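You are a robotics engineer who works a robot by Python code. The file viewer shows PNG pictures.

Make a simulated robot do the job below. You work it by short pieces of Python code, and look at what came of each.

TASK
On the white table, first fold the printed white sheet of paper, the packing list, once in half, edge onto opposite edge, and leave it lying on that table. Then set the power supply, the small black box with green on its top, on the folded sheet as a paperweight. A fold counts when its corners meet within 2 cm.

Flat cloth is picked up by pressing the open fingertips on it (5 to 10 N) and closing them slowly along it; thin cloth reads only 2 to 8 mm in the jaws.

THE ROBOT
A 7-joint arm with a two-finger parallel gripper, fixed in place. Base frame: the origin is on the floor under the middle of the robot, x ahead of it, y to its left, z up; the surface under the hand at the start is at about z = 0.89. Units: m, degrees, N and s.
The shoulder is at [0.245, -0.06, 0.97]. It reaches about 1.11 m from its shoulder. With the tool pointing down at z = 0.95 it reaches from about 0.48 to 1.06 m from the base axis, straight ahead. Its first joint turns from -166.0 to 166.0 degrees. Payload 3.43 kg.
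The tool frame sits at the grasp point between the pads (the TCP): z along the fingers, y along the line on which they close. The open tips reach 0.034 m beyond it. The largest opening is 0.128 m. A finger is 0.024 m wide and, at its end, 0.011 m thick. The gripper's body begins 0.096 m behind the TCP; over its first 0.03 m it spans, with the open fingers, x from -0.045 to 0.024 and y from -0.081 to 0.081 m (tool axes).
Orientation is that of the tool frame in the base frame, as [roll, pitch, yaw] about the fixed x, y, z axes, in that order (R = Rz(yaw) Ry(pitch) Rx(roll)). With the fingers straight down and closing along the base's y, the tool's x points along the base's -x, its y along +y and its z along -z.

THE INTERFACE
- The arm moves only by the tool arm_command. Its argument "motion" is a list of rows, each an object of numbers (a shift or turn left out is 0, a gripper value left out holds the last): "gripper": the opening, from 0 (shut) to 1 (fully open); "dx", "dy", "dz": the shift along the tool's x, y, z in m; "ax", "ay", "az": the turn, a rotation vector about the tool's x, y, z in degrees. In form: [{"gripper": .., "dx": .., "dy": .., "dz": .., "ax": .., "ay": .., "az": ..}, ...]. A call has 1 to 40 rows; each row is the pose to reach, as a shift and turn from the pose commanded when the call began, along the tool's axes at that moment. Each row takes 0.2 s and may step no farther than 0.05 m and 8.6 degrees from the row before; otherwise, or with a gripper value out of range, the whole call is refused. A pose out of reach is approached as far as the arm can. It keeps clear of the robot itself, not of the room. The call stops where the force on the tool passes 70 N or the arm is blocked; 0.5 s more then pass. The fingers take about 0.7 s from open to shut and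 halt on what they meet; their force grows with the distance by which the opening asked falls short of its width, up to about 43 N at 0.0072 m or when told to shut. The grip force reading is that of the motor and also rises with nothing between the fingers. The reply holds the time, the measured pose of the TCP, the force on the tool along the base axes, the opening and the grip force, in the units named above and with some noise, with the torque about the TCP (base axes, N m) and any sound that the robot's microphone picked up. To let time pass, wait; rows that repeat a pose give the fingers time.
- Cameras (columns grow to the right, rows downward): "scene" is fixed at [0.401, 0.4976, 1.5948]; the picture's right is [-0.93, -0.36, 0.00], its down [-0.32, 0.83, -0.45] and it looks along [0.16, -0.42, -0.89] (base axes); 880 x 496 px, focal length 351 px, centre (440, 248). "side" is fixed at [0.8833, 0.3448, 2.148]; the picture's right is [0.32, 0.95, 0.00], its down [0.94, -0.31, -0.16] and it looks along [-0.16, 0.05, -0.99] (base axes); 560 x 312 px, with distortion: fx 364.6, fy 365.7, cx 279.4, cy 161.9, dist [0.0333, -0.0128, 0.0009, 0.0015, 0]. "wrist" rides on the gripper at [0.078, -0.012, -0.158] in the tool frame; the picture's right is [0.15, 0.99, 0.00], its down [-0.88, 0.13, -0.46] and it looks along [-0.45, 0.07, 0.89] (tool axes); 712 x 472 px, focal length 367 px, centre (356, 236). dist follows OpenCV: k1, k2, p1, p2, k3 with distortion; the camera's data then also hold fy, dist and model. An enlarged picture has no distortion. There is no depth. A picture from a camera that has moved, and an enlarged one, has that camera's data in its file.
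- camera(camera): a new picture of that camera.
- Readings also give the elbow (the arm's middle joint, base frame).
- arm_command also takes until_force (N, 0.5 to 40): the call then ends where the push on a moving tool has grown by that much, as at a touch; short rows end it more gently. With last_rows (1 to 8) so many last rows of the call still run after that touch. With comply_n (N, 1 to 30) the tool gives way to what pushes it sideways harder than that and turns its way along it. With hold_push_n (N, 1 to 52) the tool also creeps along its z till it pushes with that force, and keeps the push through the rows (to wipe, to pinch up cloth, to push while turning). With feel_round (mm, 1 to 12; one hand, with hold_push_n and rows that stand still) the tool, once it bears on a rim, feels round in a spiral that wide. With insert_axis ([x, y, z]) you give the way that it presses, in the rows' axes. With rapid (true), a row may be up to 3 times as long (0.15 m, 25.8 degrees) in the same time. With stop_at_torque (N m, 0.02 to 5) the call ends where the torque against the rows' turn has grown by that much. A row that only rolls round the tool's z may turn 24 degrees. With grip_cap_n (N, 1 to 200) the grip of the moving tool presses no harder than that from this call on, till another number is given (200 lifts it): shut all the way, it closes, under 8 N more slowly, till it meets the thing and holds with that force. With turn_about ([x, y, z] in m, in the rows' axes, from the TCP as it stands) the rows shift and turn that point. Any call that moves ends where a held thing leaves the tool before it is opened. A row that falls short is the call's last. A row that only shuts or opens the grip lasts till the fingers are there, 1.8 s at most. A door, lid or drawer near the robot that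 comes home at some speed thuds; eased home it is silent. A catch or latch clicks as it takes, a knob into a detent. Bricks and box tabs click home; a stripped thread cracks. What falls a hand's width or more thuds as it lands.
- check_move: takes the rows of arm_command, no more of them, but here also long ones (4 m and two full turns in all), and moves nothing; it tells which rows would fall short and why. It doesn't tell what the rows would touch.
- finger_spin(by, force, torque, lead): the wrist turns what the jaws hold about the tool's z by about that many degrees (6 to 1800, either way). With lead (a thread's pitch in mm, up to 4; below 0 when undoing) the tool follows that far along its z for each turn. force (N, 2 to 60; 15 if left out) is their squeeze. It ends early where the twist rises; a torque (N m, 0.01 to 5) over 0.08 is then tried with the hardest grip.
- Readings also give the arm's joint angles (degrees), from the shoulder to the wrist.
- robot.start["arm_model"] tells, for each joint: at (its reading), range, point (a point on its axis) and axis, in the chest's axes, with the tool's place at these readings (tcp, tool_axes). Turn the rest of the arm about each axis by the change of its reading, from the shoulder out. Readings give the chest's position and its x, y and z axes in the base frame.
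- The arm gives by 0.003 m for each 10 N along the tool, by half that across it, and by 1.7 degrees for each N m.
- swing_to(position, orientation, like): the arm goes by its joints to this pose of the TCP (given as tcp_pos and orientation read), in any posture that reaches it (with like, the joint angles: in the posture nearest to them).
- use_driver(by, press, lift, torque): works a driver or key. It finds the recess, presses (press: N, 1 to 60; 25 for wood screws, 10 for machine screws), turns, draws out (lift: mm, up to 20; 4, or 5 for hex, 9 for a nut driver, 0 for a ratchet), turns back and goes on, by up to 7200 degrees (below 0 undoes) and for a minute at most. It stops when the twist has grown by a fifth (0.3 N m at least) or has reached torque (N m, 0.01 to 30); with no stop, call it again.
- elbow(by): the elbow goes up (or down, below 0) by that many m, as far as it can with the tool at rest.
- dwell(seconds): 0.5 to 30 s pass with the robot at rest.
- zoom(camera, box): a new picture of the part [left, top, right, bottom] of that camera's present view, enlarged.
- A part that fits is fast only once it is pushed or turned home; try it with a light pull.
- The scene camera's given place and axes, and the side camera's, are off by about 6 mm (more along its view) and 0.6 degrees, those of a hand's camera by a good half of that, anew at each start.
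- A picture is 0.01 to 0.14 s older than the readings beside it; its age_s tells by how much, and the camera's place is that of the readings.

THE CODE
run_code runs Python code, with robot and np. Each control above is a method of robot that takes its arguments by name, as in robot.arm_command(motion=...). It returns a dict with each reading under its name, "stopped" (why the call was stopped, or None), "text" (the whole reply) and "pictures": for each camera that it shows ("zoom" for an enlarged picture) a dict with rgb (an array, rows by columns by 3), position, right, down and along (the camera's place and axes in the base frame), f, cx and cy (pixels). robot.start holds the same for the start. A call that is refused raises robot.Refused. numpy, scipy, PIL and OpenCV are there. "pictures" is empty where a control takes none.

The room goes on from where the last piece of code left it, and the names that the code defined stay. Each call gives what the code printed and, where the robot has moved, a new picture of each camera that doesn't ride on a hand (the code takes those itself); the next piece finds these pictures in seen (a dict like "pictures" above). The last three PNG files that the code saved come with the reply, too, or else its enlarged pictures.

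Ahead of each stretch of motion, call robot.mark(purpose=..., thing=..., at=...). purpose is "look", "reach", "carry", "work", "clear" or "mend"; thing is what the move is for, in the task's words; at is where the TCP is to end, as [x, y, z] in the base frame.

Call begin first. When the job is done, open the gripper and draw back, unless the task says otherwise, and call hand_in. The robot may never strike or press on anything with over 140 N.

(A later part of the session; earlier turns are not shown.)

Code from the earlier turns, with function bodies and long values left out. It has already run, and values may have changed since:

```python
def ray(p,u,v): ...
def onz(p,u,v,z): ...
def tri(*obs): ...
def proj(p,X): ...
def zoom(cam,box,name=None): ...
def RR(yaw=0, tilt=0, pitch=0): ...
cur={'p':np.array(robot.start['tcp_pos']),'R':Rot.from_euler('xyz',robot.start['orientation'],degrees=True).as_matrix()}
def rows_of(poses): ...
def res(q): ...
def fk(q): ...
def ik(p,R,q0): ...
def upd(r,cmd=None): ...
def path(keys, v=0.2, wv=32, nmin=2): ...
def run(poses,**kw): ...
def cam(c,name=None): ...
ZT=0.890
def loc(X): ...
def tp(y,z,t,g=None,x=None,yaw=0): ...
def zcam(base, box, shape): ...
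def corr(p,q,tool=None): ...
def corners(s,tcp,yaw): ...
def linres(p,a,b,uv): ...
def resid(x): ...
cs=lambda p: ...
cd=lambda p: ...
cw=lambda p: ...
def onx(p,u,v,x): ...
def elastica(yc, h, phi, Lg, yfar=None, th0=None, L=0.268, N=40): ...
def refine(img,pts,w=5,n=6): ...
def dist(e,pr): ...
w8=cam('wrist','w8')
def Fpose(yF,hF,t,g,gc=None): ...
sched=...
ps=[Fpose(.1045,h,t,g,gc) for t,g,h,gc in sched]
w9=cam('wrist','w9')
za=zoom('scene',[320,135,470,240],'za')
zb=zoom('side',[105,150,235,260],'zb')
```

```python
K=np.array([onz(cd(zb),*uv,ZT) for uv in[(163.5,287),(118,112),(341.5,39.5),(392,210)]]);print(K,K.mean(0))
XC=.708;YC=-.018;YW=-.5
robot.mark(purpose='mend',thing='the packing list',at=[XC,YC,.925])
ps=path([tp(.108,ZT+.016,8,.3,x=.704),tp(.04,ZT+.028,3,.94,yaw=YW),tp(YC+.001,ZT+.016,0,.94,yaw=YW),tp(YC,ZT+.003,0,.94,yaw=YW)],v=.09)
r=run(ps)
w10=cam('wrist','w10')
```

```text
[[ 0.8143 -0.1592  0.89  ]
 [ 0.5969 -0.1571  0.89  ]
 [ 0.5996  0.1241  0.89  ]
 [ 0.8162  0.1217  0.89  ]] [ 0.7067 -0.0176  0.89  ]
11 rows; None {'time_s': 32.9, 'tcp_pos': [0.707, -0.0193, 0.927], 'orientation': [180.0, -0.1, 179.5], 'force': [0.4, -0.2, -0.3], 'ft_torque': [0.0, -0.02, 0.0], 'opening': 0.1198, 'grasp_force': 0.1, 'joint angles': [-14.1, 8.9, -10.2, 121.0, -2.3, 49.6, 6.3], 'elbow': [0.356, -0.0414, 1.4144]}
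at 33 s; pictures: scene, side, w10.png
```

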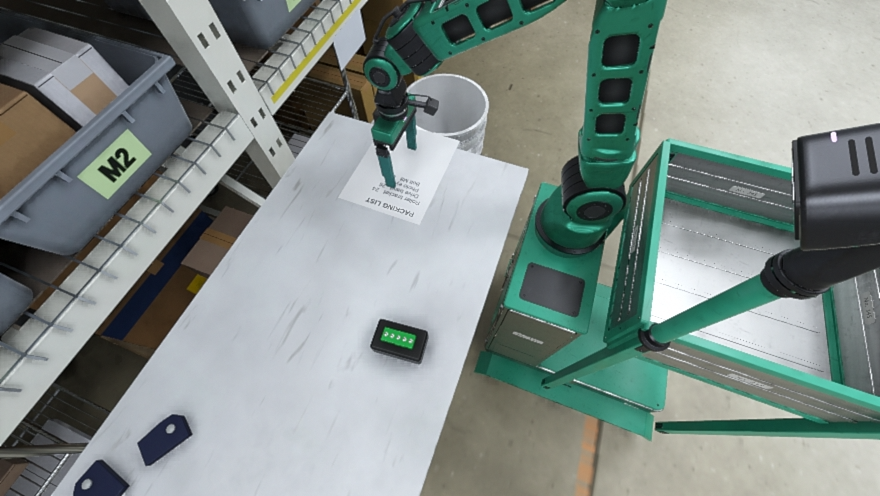

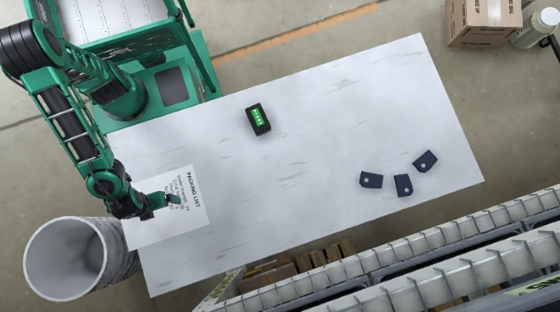

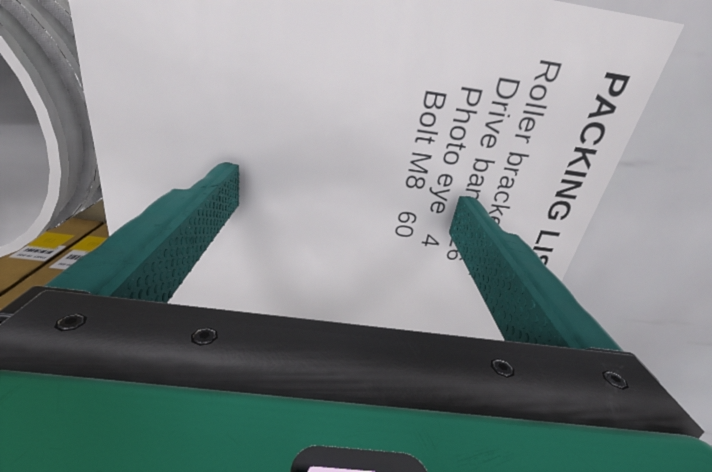

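```python
print([onz(cw(w10),*uv,ZT) for uv in[(70,0),(108,232),(684,24),(564,280)]])
ps=[tp(YC+.001,ZT+.001,0,.94,yaw=YW)]+[tp(YC+.001,ZT-.0005,0,g,yaw=YW) for g in(.94,.94,.94,.91,.88,.85,.81,.77,.73)]
r=run(ps,hold_push_n=8,grip_cap_n=200)
w11=cam('wrist','w11');za=zoom('scene',[320,110,500,235],'za')
```

```text
[array([ 0.6306, -0.1561,  0.89  ]), array([ 0.7484, -0.1586,  0.89  ]), array([0.6009, 0.124 , 0.89  ]), array([0.7452, 0.1249, 0.89  ])]
10 rows; None {'time_s': 36.5, 'tcp_pos': [0.7072, -0.017, 0.9245], 'orientation': [180.0, 0.0, 179.5], 'force': [0.0, -0.9, 8.8], 'ft_torque': [-0.02, 0.01, 0.02], 'opening': 0.0923, 'grasp_force': 0.7, 'joint angles': [-14.2, 9.1, -10.0, 121.0, -2.3, 49.2, 6.5], 'elbow': [0.3566, -0.043, 1.4133]}
at 37 s; pictures: scene, side, w11.png, za.png
```

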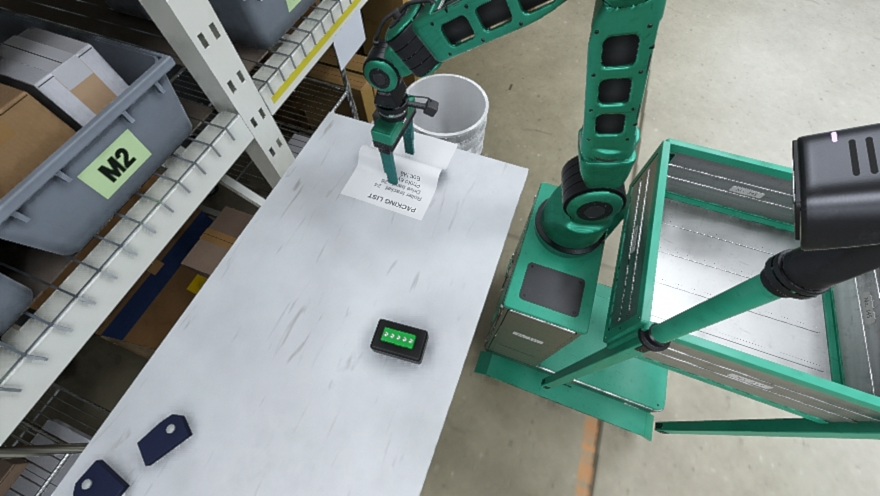

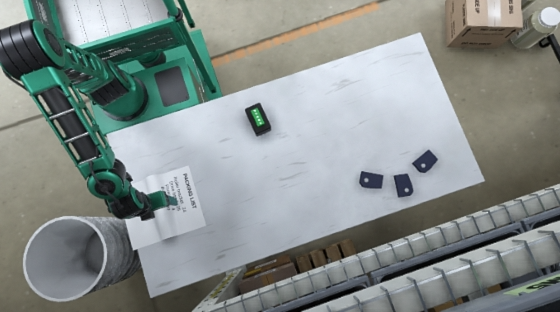

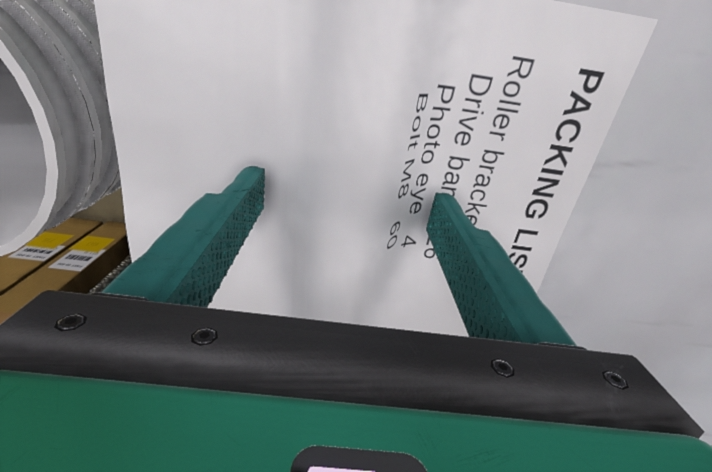

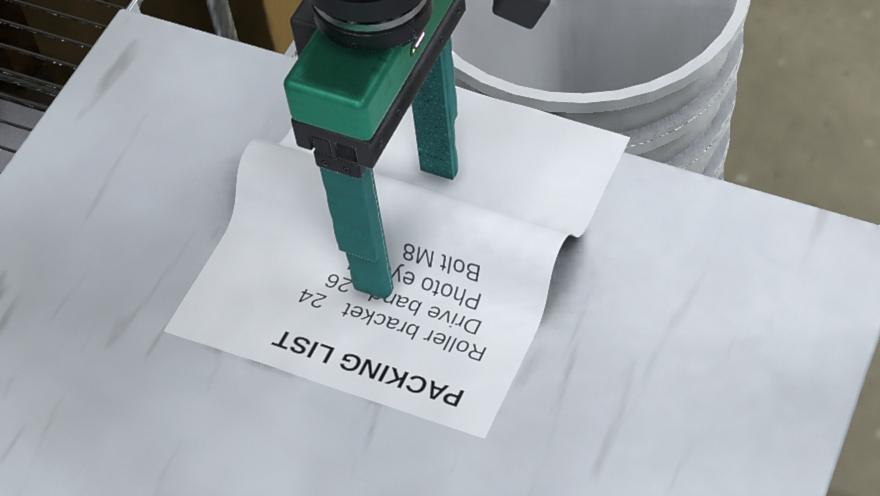

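```python
print([onz(cw(w11),*uv,ZT) for uv in[(95,0),(131,260),(658,19),(544,283)]])
YC=-.017
ps=[(cur['p'],cur['R'],g) for g in np.linspace(.68,.27,9)]
r=run(ps,hold_push_n=7)
w12=cam('wrist','w12');za=zoom('scene',[335,120,485,225],'za');zb=zoom('side',[120,155,220,255],'zb')
```

```text
[array([ 0.63  , -0.1412,  0.89  ]), array([ 0.7648, -0.1438,  0.89  ]), array([0.6018, 0.1099, 0.89  ]), array([0.7475, 0.112 , 0.89  ])]
9 rows; None {'time_s': 40.6, 'tcp_pos': [0.7072, -0.017, 0.9245], 'orientation': [180.0, 0.0, 179.6], 'force': [-0.3, -1.2, 8.4], 'ft_torque': [-0.02, 0.01, 0.01], 'opening': 0.0335, 'grasp_force': 0.9, 'joint angles': [-14.1, 9.1, -10.0, 121.1, -2.3, 49.2, 6.5], 'elbow': [0.3566, -0.043, 1.4133]}
at 41 s; pictures: scene, side, w12.png, za.png, zb.png
```

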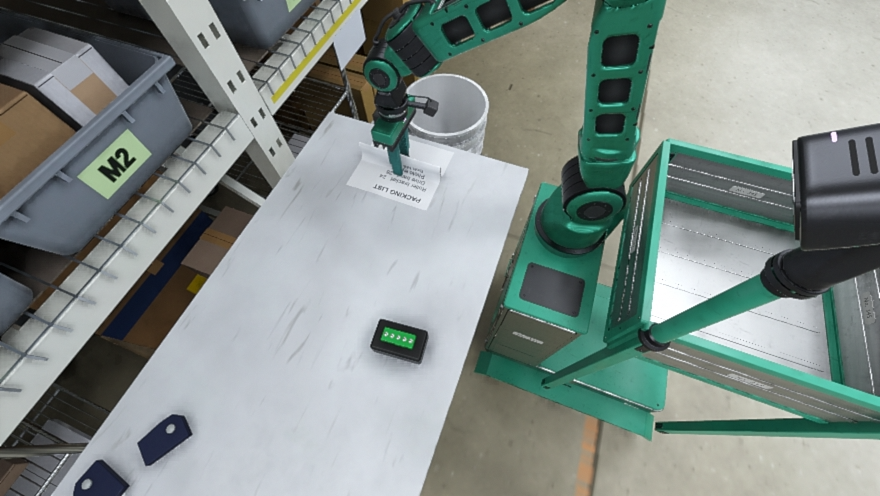

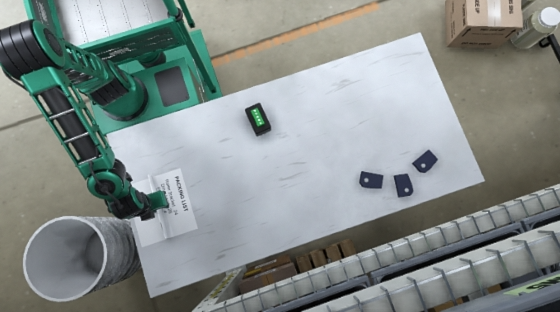

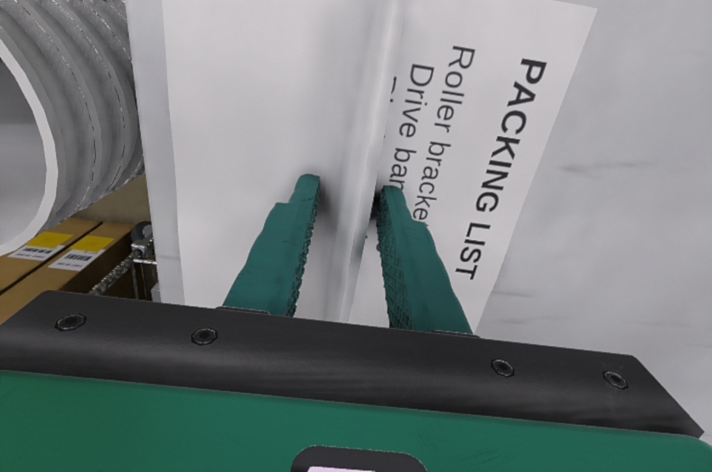

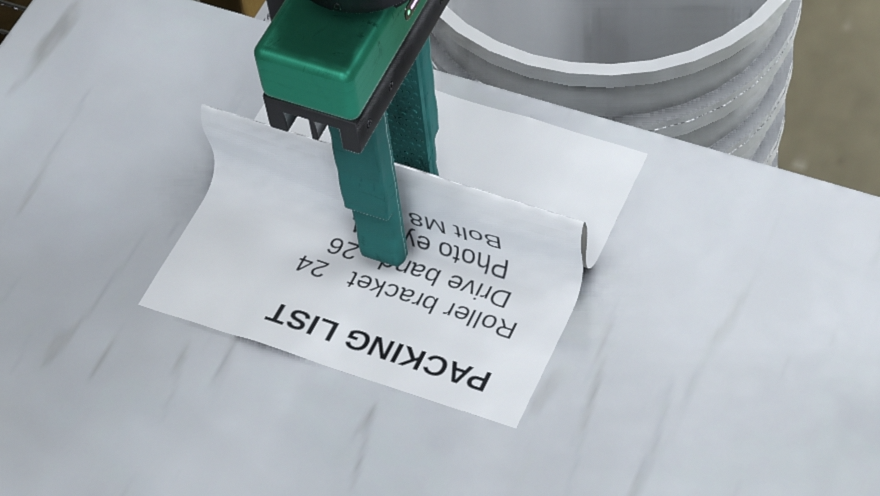

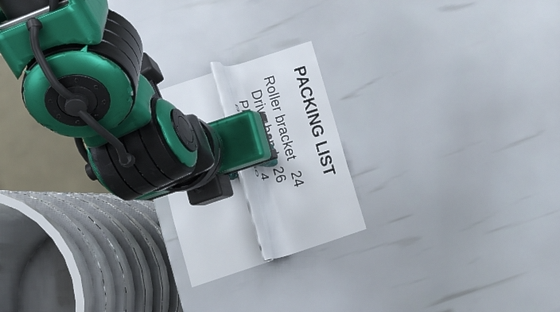

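```python
print([onz(cw(w12),*uv,ZT) for uv in[(163,0),(184,304),(598,9),(476,332)]])
print(tri((cs(za),584,221),(cd(zb),215,62)),tri((cs(za),202,104),(cd(zb),267,261)))
zc=zoom('scene',[415,150,465,195],'zc');zw=zoom('wrist',[270,0,470,330],'zw');zd=zoom('scene',[340,130,400,175],'zd')
```

```text
[array([ 0.6259, -0.1117,  0.89  ]), array([ 0.7943, -0.1143,  0.89  ]), array([0.6018, 0.0808, 0.89  ]), array([0.7922, 0.0808, 0.89  ])]
(array([ 0.6   , -0.0113,  0.9452]), [0.0022, 0.0022]) (array([ 0.8168, -0.0168,  0.9427]), [0.0014, 0.0014])
at 41 s; pictures: zc.png, zw.png, zd.png
```

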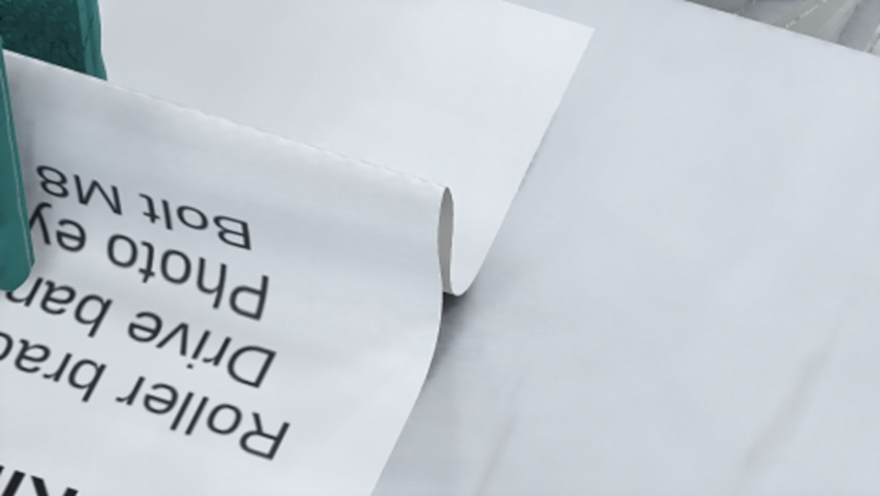

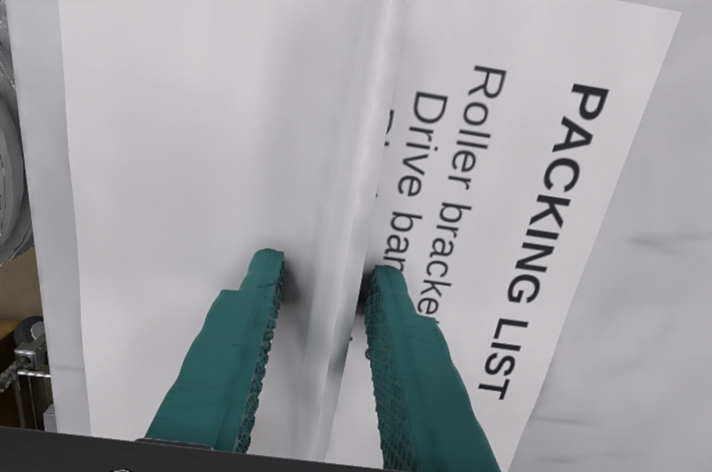

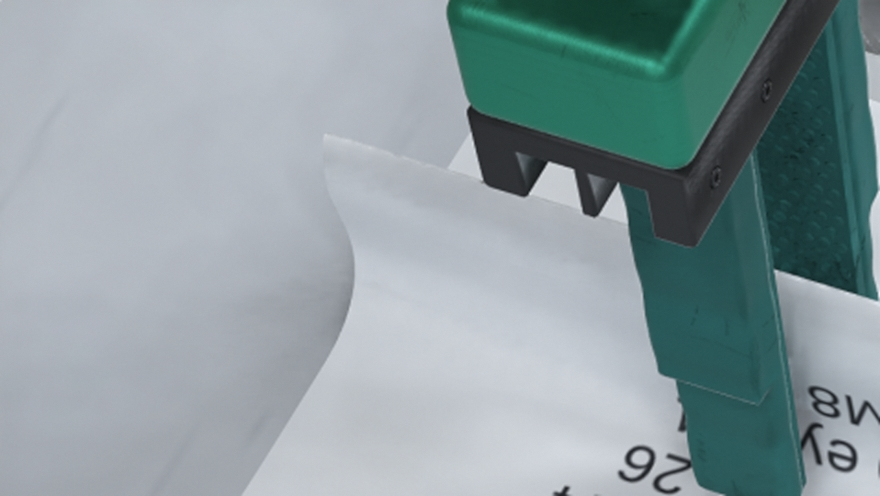

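```python
XC=.7072
ps=[tp(YC,ZT+h,0,g,yaw=YW) for g,h in[(.21,0),(.15,.002),(.09,.006),(.03,.012),(0,.02),(0,.028),(0,.035),(0,.04)]]
robot.mark(purpose='work',thing='the packing list',at=ps[-1][0].tolist())
r=run(ps)
w13=cam('wrist','w13');za=zoom('scene',[335,110,485,215],'za');zb=zoom('side',[120,155,220,255],'zb')
```

```text
8 rows; None {'time_s': 42.7, 'tcp_pos': [0.7052, -0.0158, 0.9601], 'orientation': [-179.9, -0.2, 179.2], 'force': [0.4, 0.5, -1.3], 'ft_torque': [0.0, 0.0, 0.02], 'opening': 0.0019, 'grasp_force': 43.4, 'joint angles': [-14.2, 6.4, -9.7, 118.4, -1.8, 54.6, 6.7], 'elbow': [0.3332, -0.0429, 1.4168]}
at 43 s; pictures: scene, side, w13.png, za.png, zb.png
```

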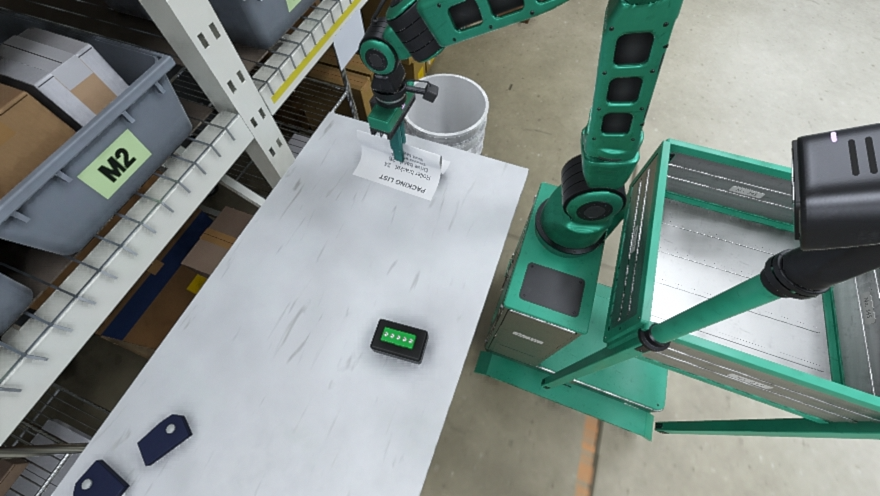

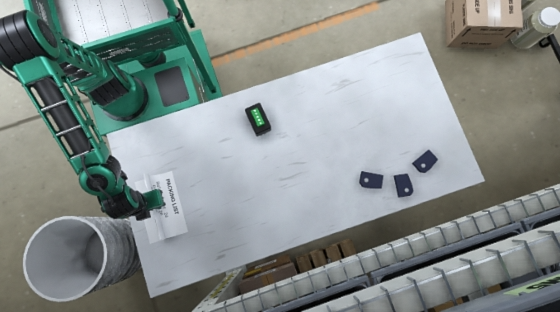

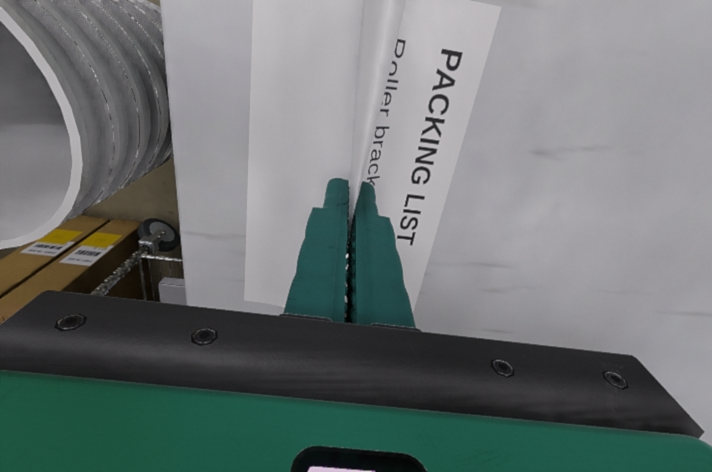

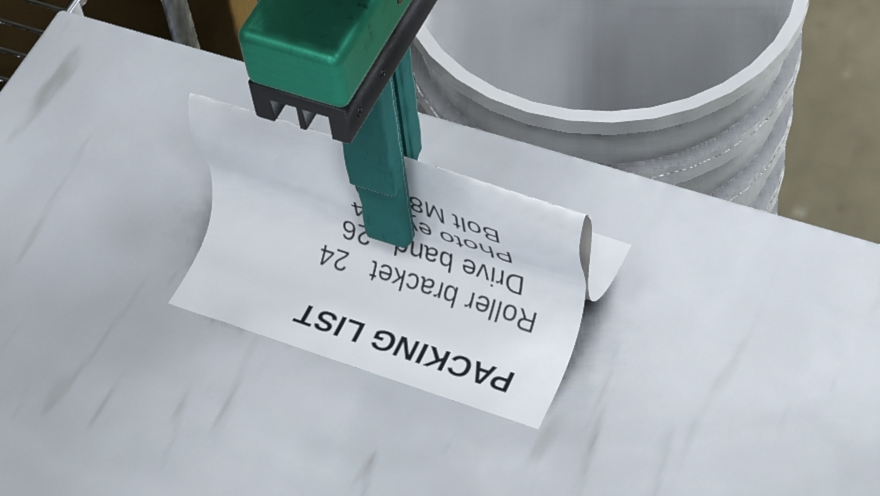

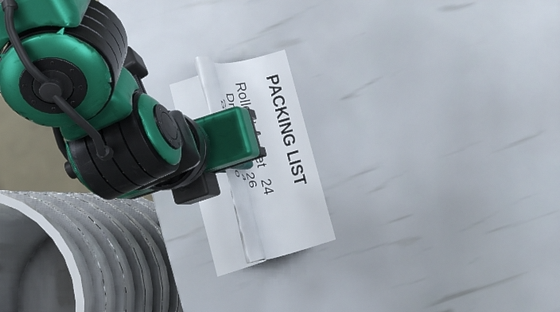

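```python
print(tri((cs(za),587,213),(cd(zb),198,56)),tri((cs(za),190,93),(cd(zb),251,266)))
upd(r);XC=.705
robot.mark(purpose='work',thing='the packing list',at=tp(.10,ZT+.016,50)[0].tolist())
r=run(path([tp(-.008,ZT+.09,0,0),tp(.04,ZT+.118,25,0)],v=.08,wv=25))
w14=cam('wrist','w14');za=zoom('scene',[315,100,485,225],'za');zb=zoom('side',[120,155,220,255],'zb')
```

```text
(array([ 0.5984, -0.0136,  0.9846]), [0.0012, 0.0012]) (array([ 0.8183, -0.0226,  0.9778]), [0.0013, 0.0013])
11 rows; None {'time_s': 45.4, 'tcp_pos': [0.7058, 0.0243, 1.0416], 'orientation': [154.9, 0.2, -179.9], 'force': [0.6, -0.4, 0.0], 'ft_torque': [-0.07, 0.02, 0.02], 'opening': 0.0019, 'grasp_force': 42.5, 'joint angles': [1.8, 6.1, -10.6, 112.1, -50.6, 55.7, 31.4], 'elbow': [0.3335, -0.0704, 1.4214]}
at 46 s; pictures: scene, side, w14.png, za.png, zb.png
```

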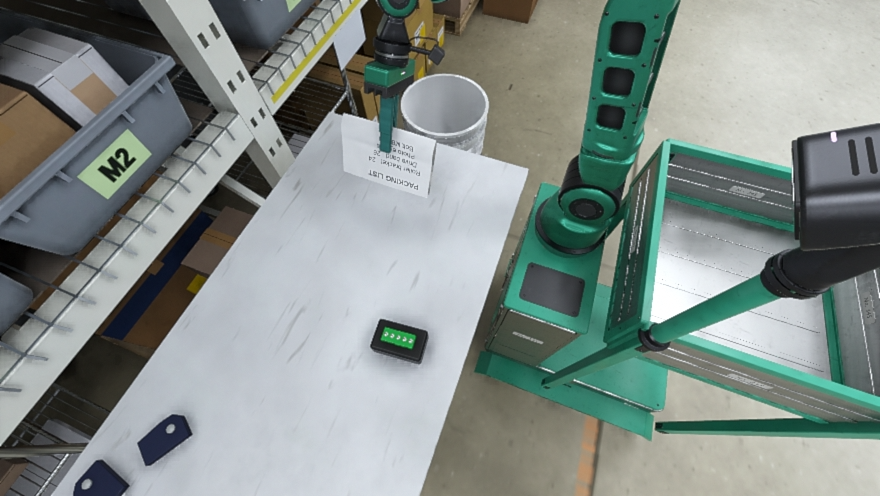

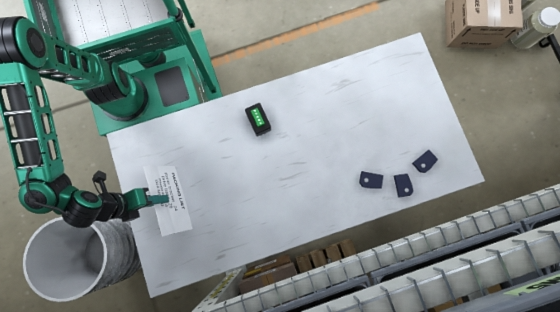

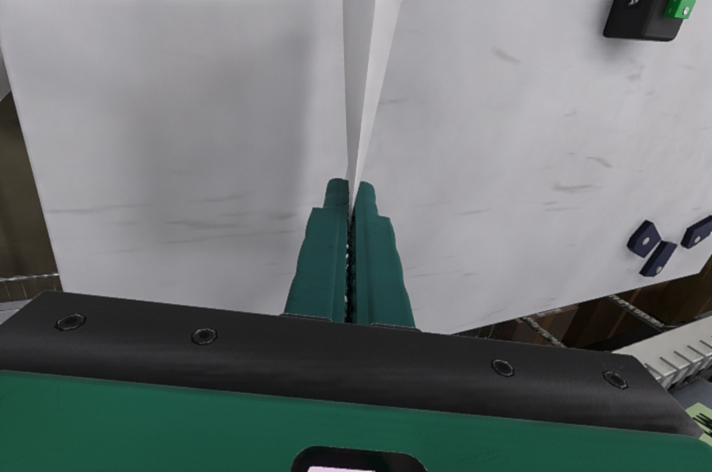

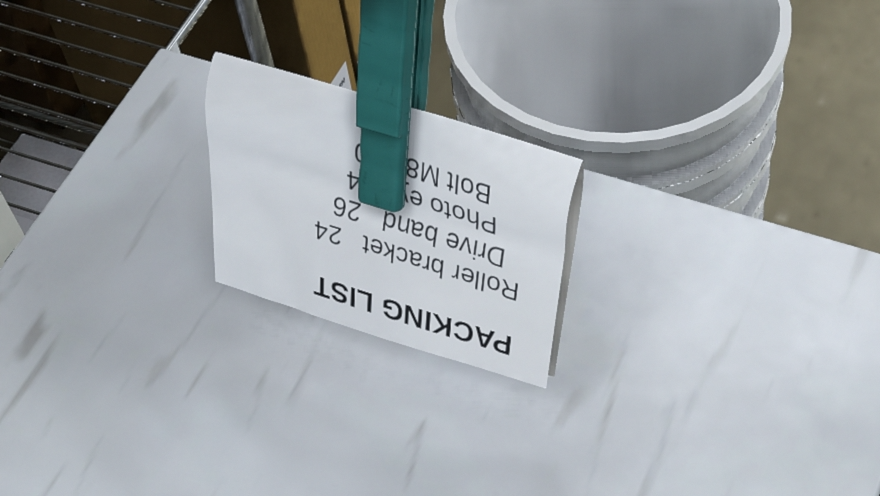

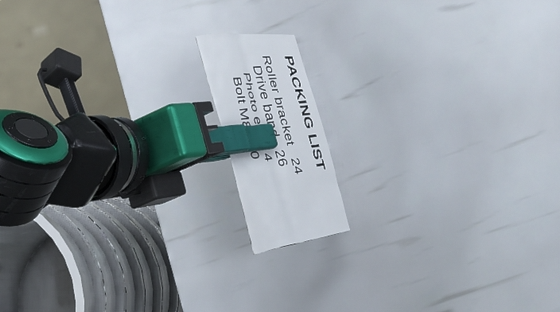

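```python
for a,b in(((583,160),(195,35)),((215,52),(255,254)),((547,388),(299,35)),((216,281),(350,230))):
    X,e=tri((cs(za),*a),(cd(zb),*b));print(X,e,loc(X))
ps=path([tp(.07,ZT+.085,44,0),tp(.08,ZT+.045,50,0),tp(.08,ZT+.017,50,0)],v=.07,wv=25)
c=robot.check_move(motion=rows_of(ps))['text'];print(c)
if 'every row' in c:
    robot.mark(purpose='work',thing='the packing list',at=ps[-1][0].tolist())
    r=run(ps);print(cur['mp']+.034*cur['mR'][:,2])
    w15=cam('wrist','w15');za=zoom('scene',[300,135,470,260],'za');zb=zoom('side',[140,150,240,250],'zb')
```

```text
[0.5975 0.0137 1.0592] [0.0007, 0.0007] [ 0.1083 -0.0018 -0.0207]
[0.8143 0.0105 1.0583] [0.0002, 0.0002] [-0.1085 -0.0057 -0.0207]
[0.5993 0.079  0.9384] [0.0026, 0.0026] [0.1067 0.0061 0.1164]
[0.8149 0.073  0.9367] [0.0001, 0.0001] [-0.1088 -0.0007  0.1159]
every row is in reach
11 rows; None {'time_s': 48.5, 'tcp_pos': [0.7062, 0.0525, 0.9312], 'orientation': [129.9, 0.3, -179.8], 'force': [0.8, -0.1, -0.2], 'ft_torque': [-0.03, 0.01, 0.0], 'opening': 0.0019, 'grasp_force': 42.6, 'joint angles': [11.0, 22.8, -11.4, 123.5, -66.6, 33.6, 17.3], 'elbow': [0.4532, -0.1089, 1.3732]}
[0.7062 0.0786 0.9094]
at 48 s; pictures: scene, side, w15.png, za.png, zb.png
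```

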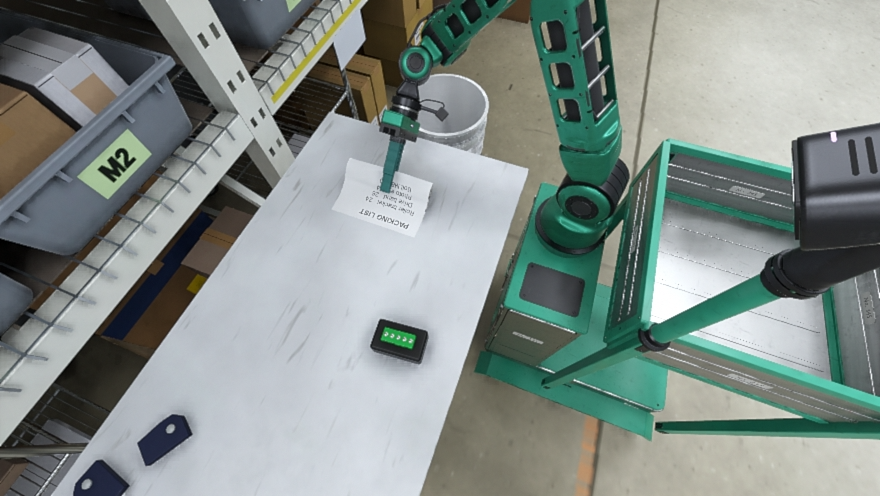

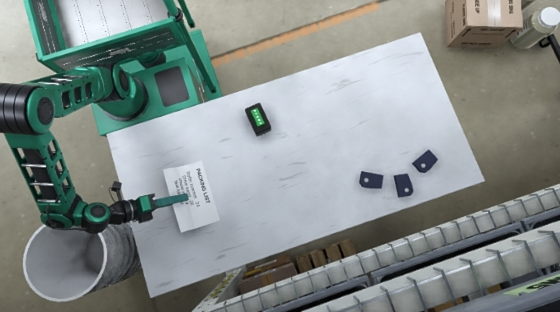

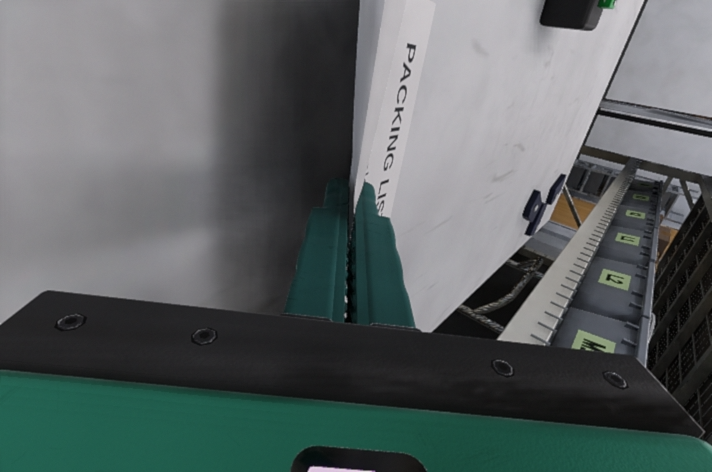

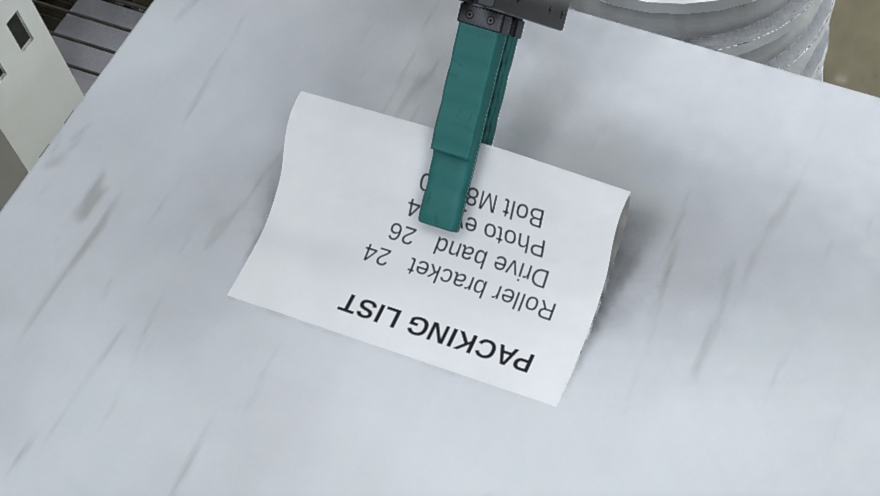

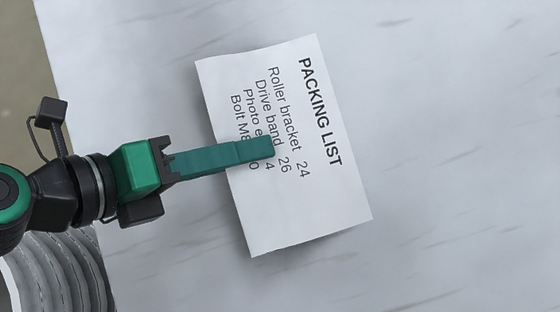

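```python
def Epose(yE,hE,t,g,gc=None):
    s,c=np.sin(np.radians(t)),np.cos(np.radians(t))
    return tp(yE-g/2*c,ZT+hE-g/2*s,t,(g if gc is None else gc)/.128)
sched=[(49,.002,.017),(47,.006,.017),(43,.010,.018),(38,.016,.020),(33,.023,.021),(28,.031,.022),(23,.04,.0225),(18,.049,.022),(13,.058,.021),(8,.067,.02),(4,.075,.019),(1,.08,.018),(0,.08,.018)]
ps=[Epose(.08,h,t,g,sched[min(i+1,len(sched)-1)][1]) for i,(t,g,h) in enumerate(sched)]
robot.mark(purpose='work',thing='the packing list',at=ps[-1][0].tolist())
r=run(ps);print(ps[-1][0])
w16=cam('wrist','w16');za=zoom('scene',[300,145,470,270],'za');zc=zoom('scene',[385,185,455,245],'zc')
```

```text
13 rows; None {'time_s': 51.5, 'tcp_pos': [0.7066, 0.0378, 0.9442], 'orientation': [179.9, 0.2, -179.9], 'force': [-1.1, -0.1, 0.7], 'ft_torque': [0.01, 0.02, 0.02], 'opening': 0.0796, 'grasp_force': 0.1, 'joint angles': [-20.5, 8.4, -9.2, 118.8, -2.0, 51.9, 12.9], 'elbow': [0.3486, -0.0297, 1.4123]}
[0.705 0.04  0.942]
at 51 s; pictures: scene, side, w16.png, za.png, zc.png
```

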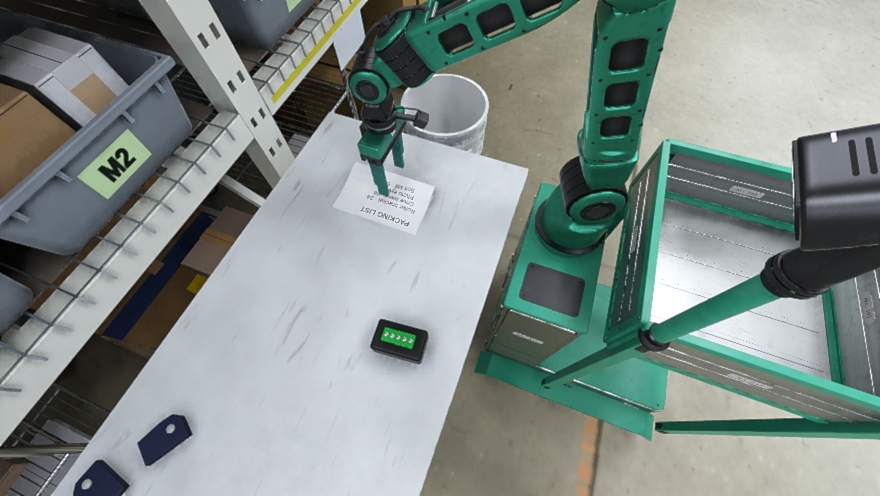

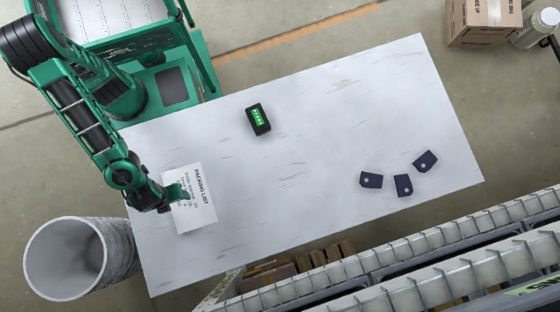

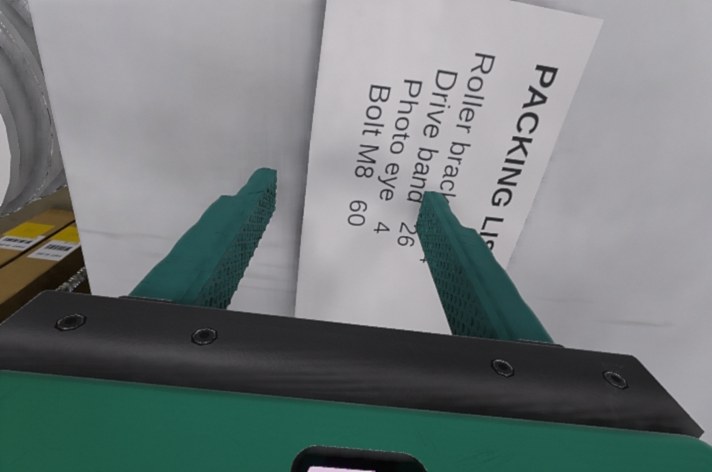

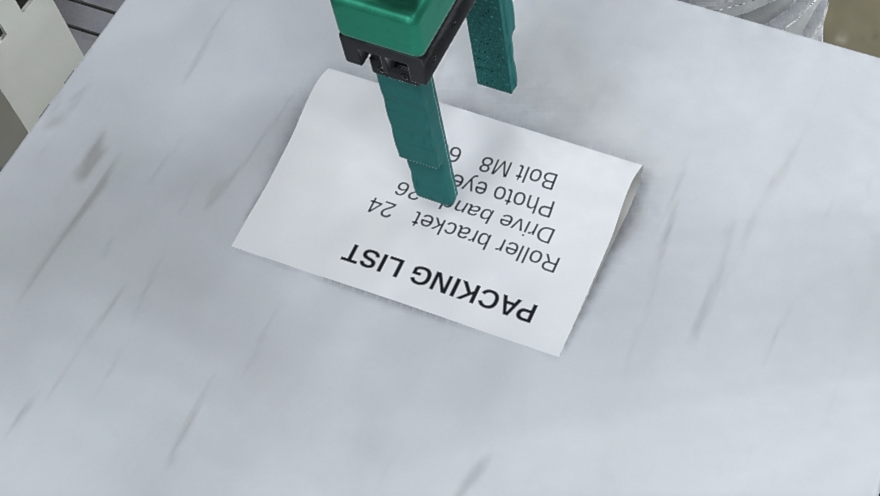

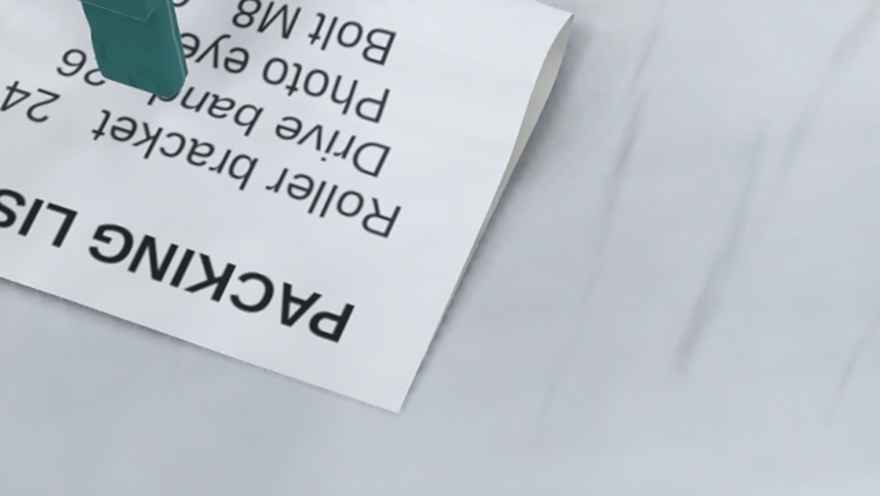

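```python
print('corners',onz(cs(za),560,356,.892),onz(cs(za),232,246,.892),onz(cw(w16),604,20,.892))
print([onx(cs(zc),*uv,.5995) for uv in[(574,15),(548,45),(528,100),(505,165),(470,260),(399,412),(555,90),(520,160)]])
print([onz(cw(w16),*uv,.897) for uv in[(326,0),(307,160),(295,315)]])
zb=zoom('side',[150,155,230,245],'zb')
ze=zoom('scene',[360,308,440,372],'ze');zf=zoom('side',[230,95,290,145],'zf')
```

```text
corners [0.5989 0.1525 0.892 ] [0.8154 0.152  0.892 ] [0.6017 0.1513 0.892 ]
[array([0.5995, 0.015 , 0.9022]), array([0.5995, 0.0357, 0.9136]), array([0.5995, 0.052 , 0.9079]), array([0.5995, 0.0708, 0.9005]), array([0.5995, 0.0991, 0.8912]), array([0.5995, 0.1525, 0.8909]), array([0.5995, 0.0315, 0.8859]), array([0.5995, 0.06  , 0.8881])]
[array([0.6144, 0.0142, 0.897 ]), array([0.6924, 0.0121, 0.897 ]), array([0.8055, 0.0134, 0.897 ])]
at 51 s; pictures: zb.png, ze.png, zf.png
```

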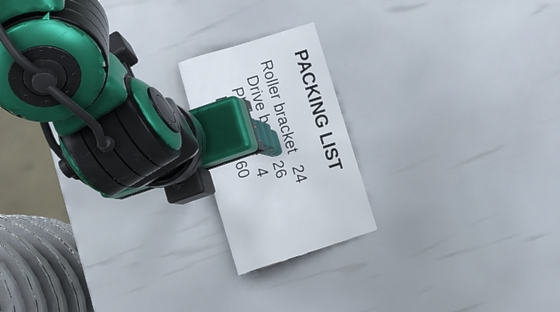

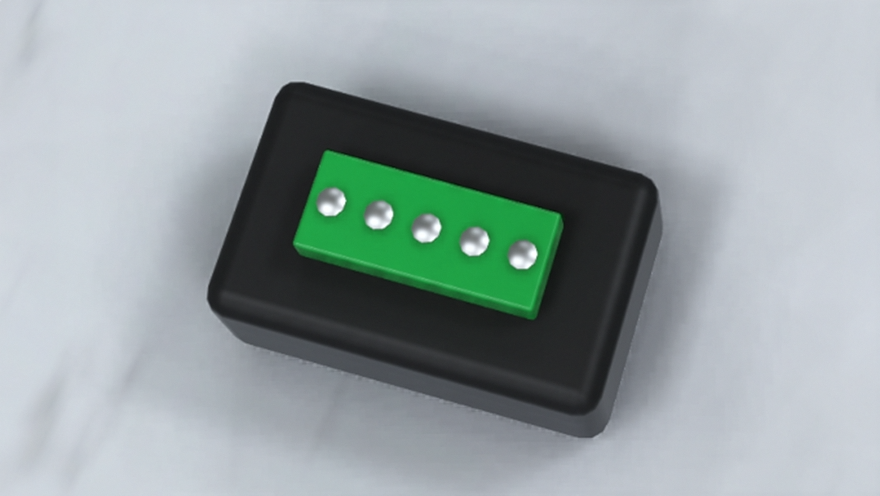

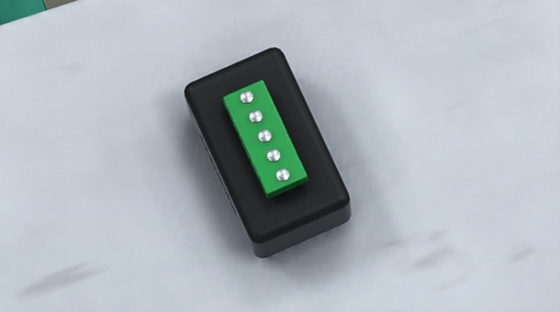

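```python
upd(r);XC=.707
ps=path([tp(.034,ZT+.038,0,.8,yaw=22),tp(.022,ZT+.04,0,1,yaw=78),tp(.021,ZT+.028,0,1,yaw=90),tp(.021,ZT+.006,0,1,yaw=90)],v=.04,wv=38)
robot.mark(purpose='work',thing='the packing list',at=[XC,.021,.926])
r=run(ps)
r=run([tp(.021,ZT+h,0,1,yaw=90) for h in(.003,.001,-.001,-.002,-.002,-.002,-.002)],hold_push_n=20)
w17=cam('wrist','w17');za=zoom('scene',[300,145,470,270],'za')
```

```text
17 rows; None {'time_s': 55.2, 'tcp_pos': [0.7067, 0.0215, 0.9303], 'orientation': [179.7, 0.0, -89.7], 'force': [0.5, -0.5, 0.5], 'ft_torque': [-0.03, -0.01, -0.01], 'opening': 0.1269, 'grasp_force': 0.1, 'joint angles': [-22.5, 9.5, -14.0, 119.9, -3.4, 50.3, -78.9], 'elbow': [0.3561, -0.0266, 1.4105]}
7 rows; None {'time_s': 56.8, 'tcp_pos': [0.7068, 0.0219, 0.9242], 'orientation': [180.0, 0.3, -90.0], 'force': [-3.1, -0.2, 17.1], 'ft_torque': [0.07, 0.03, -0.04], 'opening': 0.1268, 'grasp_force': 0.0, 'joint angles': [-22.2, 9.8, -13.9, 120.2, -3.8, 49.4, -78.8], 'elbow': [0.357, -0.0266, 1.4121]}
at 57 s; pictures: scene, side, w17.png, za.png
```

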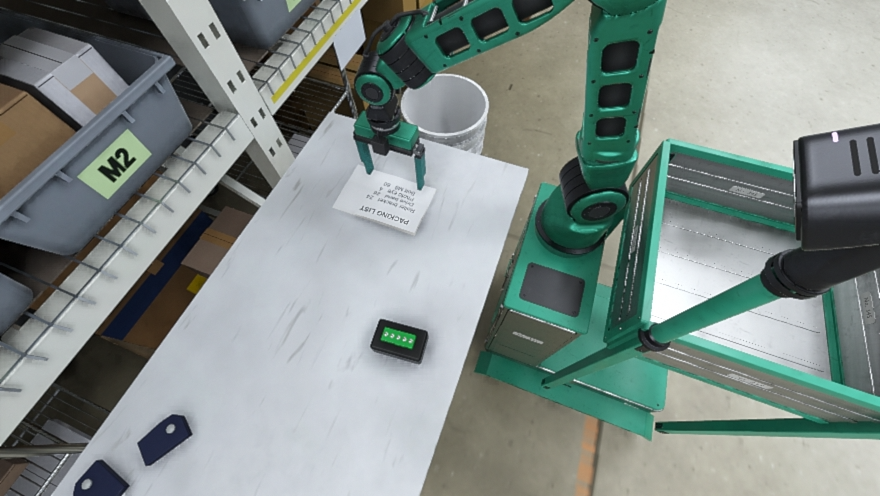

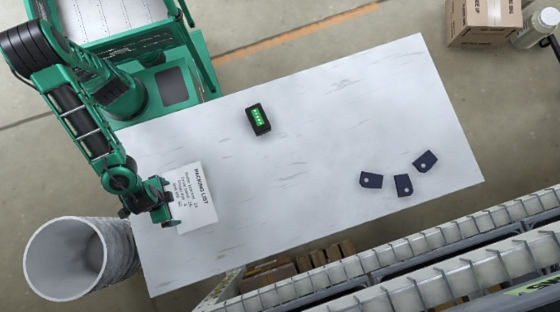

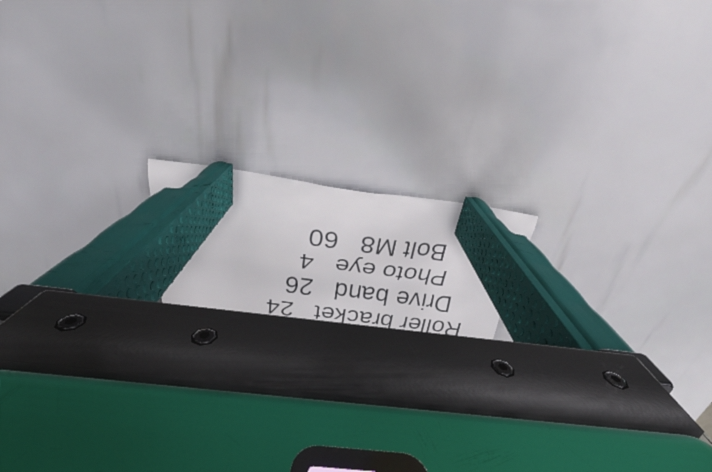

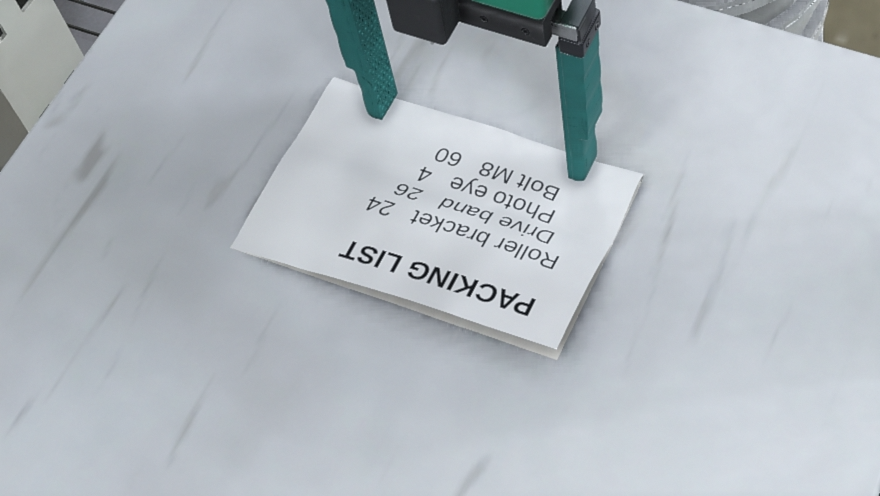

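```python
sc=[tri((cs(ze),*a),(cd(zf),*b)) for a,b in zip([(331,201),(426,228),(522,254)],[(283,175),(264.5,135.5),(247,97)])];print(sc)
for a,b in zip([(285,78),(660,178),(598,419),(203,308)],[(254,245),(183,87),(277,45),(351,202)]): print(tri((cs(ze),*a),(cd(zf),*b)),onz(cs(ze),*a,.93),onz(cd(zf),*b,.93))
print(onz(cs(ze),603,440,ZT),onz(cs(ze),235,340,ZT),onz(cd(zf),257,260,ZT),onz(cd(zf),352,218,ZT))
d=sc[0][0]-sc[2][0];YB=np.degrees(np.arctan2(d[1],d[0]));print(YB)
```

```text
[(array([0.5538, 0.3941, 0.9461]), [0.0001, 0.0001]), (array([0.5297, 0.3917, 0.9463]), [0.0004, 0.0004]), (array([0.5058, 0.3894, 0.946 ]), [0.0002, 0.0002])]
(array([0.5815, 0.3672, 0.9294]), [0.0002, 0.0002]) [0.5814 0.3675 0.93  ] [0.5816 0.3671 0.93  ]
(array([0.4838, 0.3579, 0.9303]), [0.0003, 0.0003]) [0.4837 0.3576 0.93  ] [0.4838 0.3582 0.93  ]
(array([0.4766, 0.4155, 0.9264]), [0.0003, 0.0003]) [0.4764 0.4163 0.93  ] [0.4777 0.415  0.93  ]
(array([0.5758, 0.4255, 0.9292]), [0.0005, 0.0005]) [0.5758 0.4261 0.93  ] [0.5759 0.425  0.93  ]
[0.4777 0.4154 0.89  ] [0.5749 0.4259 0.89  ] [0.5804 0.3666 0.89  ] [0.5747 0.4251 0.89  ]
5.527925066392947
at 57 s; pictures: none, as the robot has not moved
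```

```python
BX=np.array([.5295,.3917])
cur['p']=cur['p']-np.array([0,0,.004])
robot.mark(purpose='reach',thing='the power supply',at=[BX[0],BX[1],.935])
r=run(path([([.705,.026,.965],RR(88),1),([.60,.23,1.03],RR(42),.85),([BX[0],BX[1],1.005],RR(YB),.75)],v=.18,wv=38))
w18=cam('wrist','w18');za=zoom('scene',[315,150,455,250],'za');zb=zoom('side',[150,155,230,245],'zb')
```

```text
16 rows; None {'time_s': 60.6, 'tcp_pos': [0.5282, 0.3918, 1.0004], 'orientation': [-179.7, -0.1, -174.7], 'force': [-0.9, -0.4, -0.2], 'ft_torque': [-0.02, -0.01, -0.04], 'opening': 0.095, 'grasp_force': 0.1, 'joint angles': [-46.5, 14.1, 17.7, 103.1, 11.2, 63.0, 48.5], 'elbow': [0.3376, 0.0555, 1.4033]}
at 61 s; pictures: scene, side, w18.png, za.png, zb.png
```

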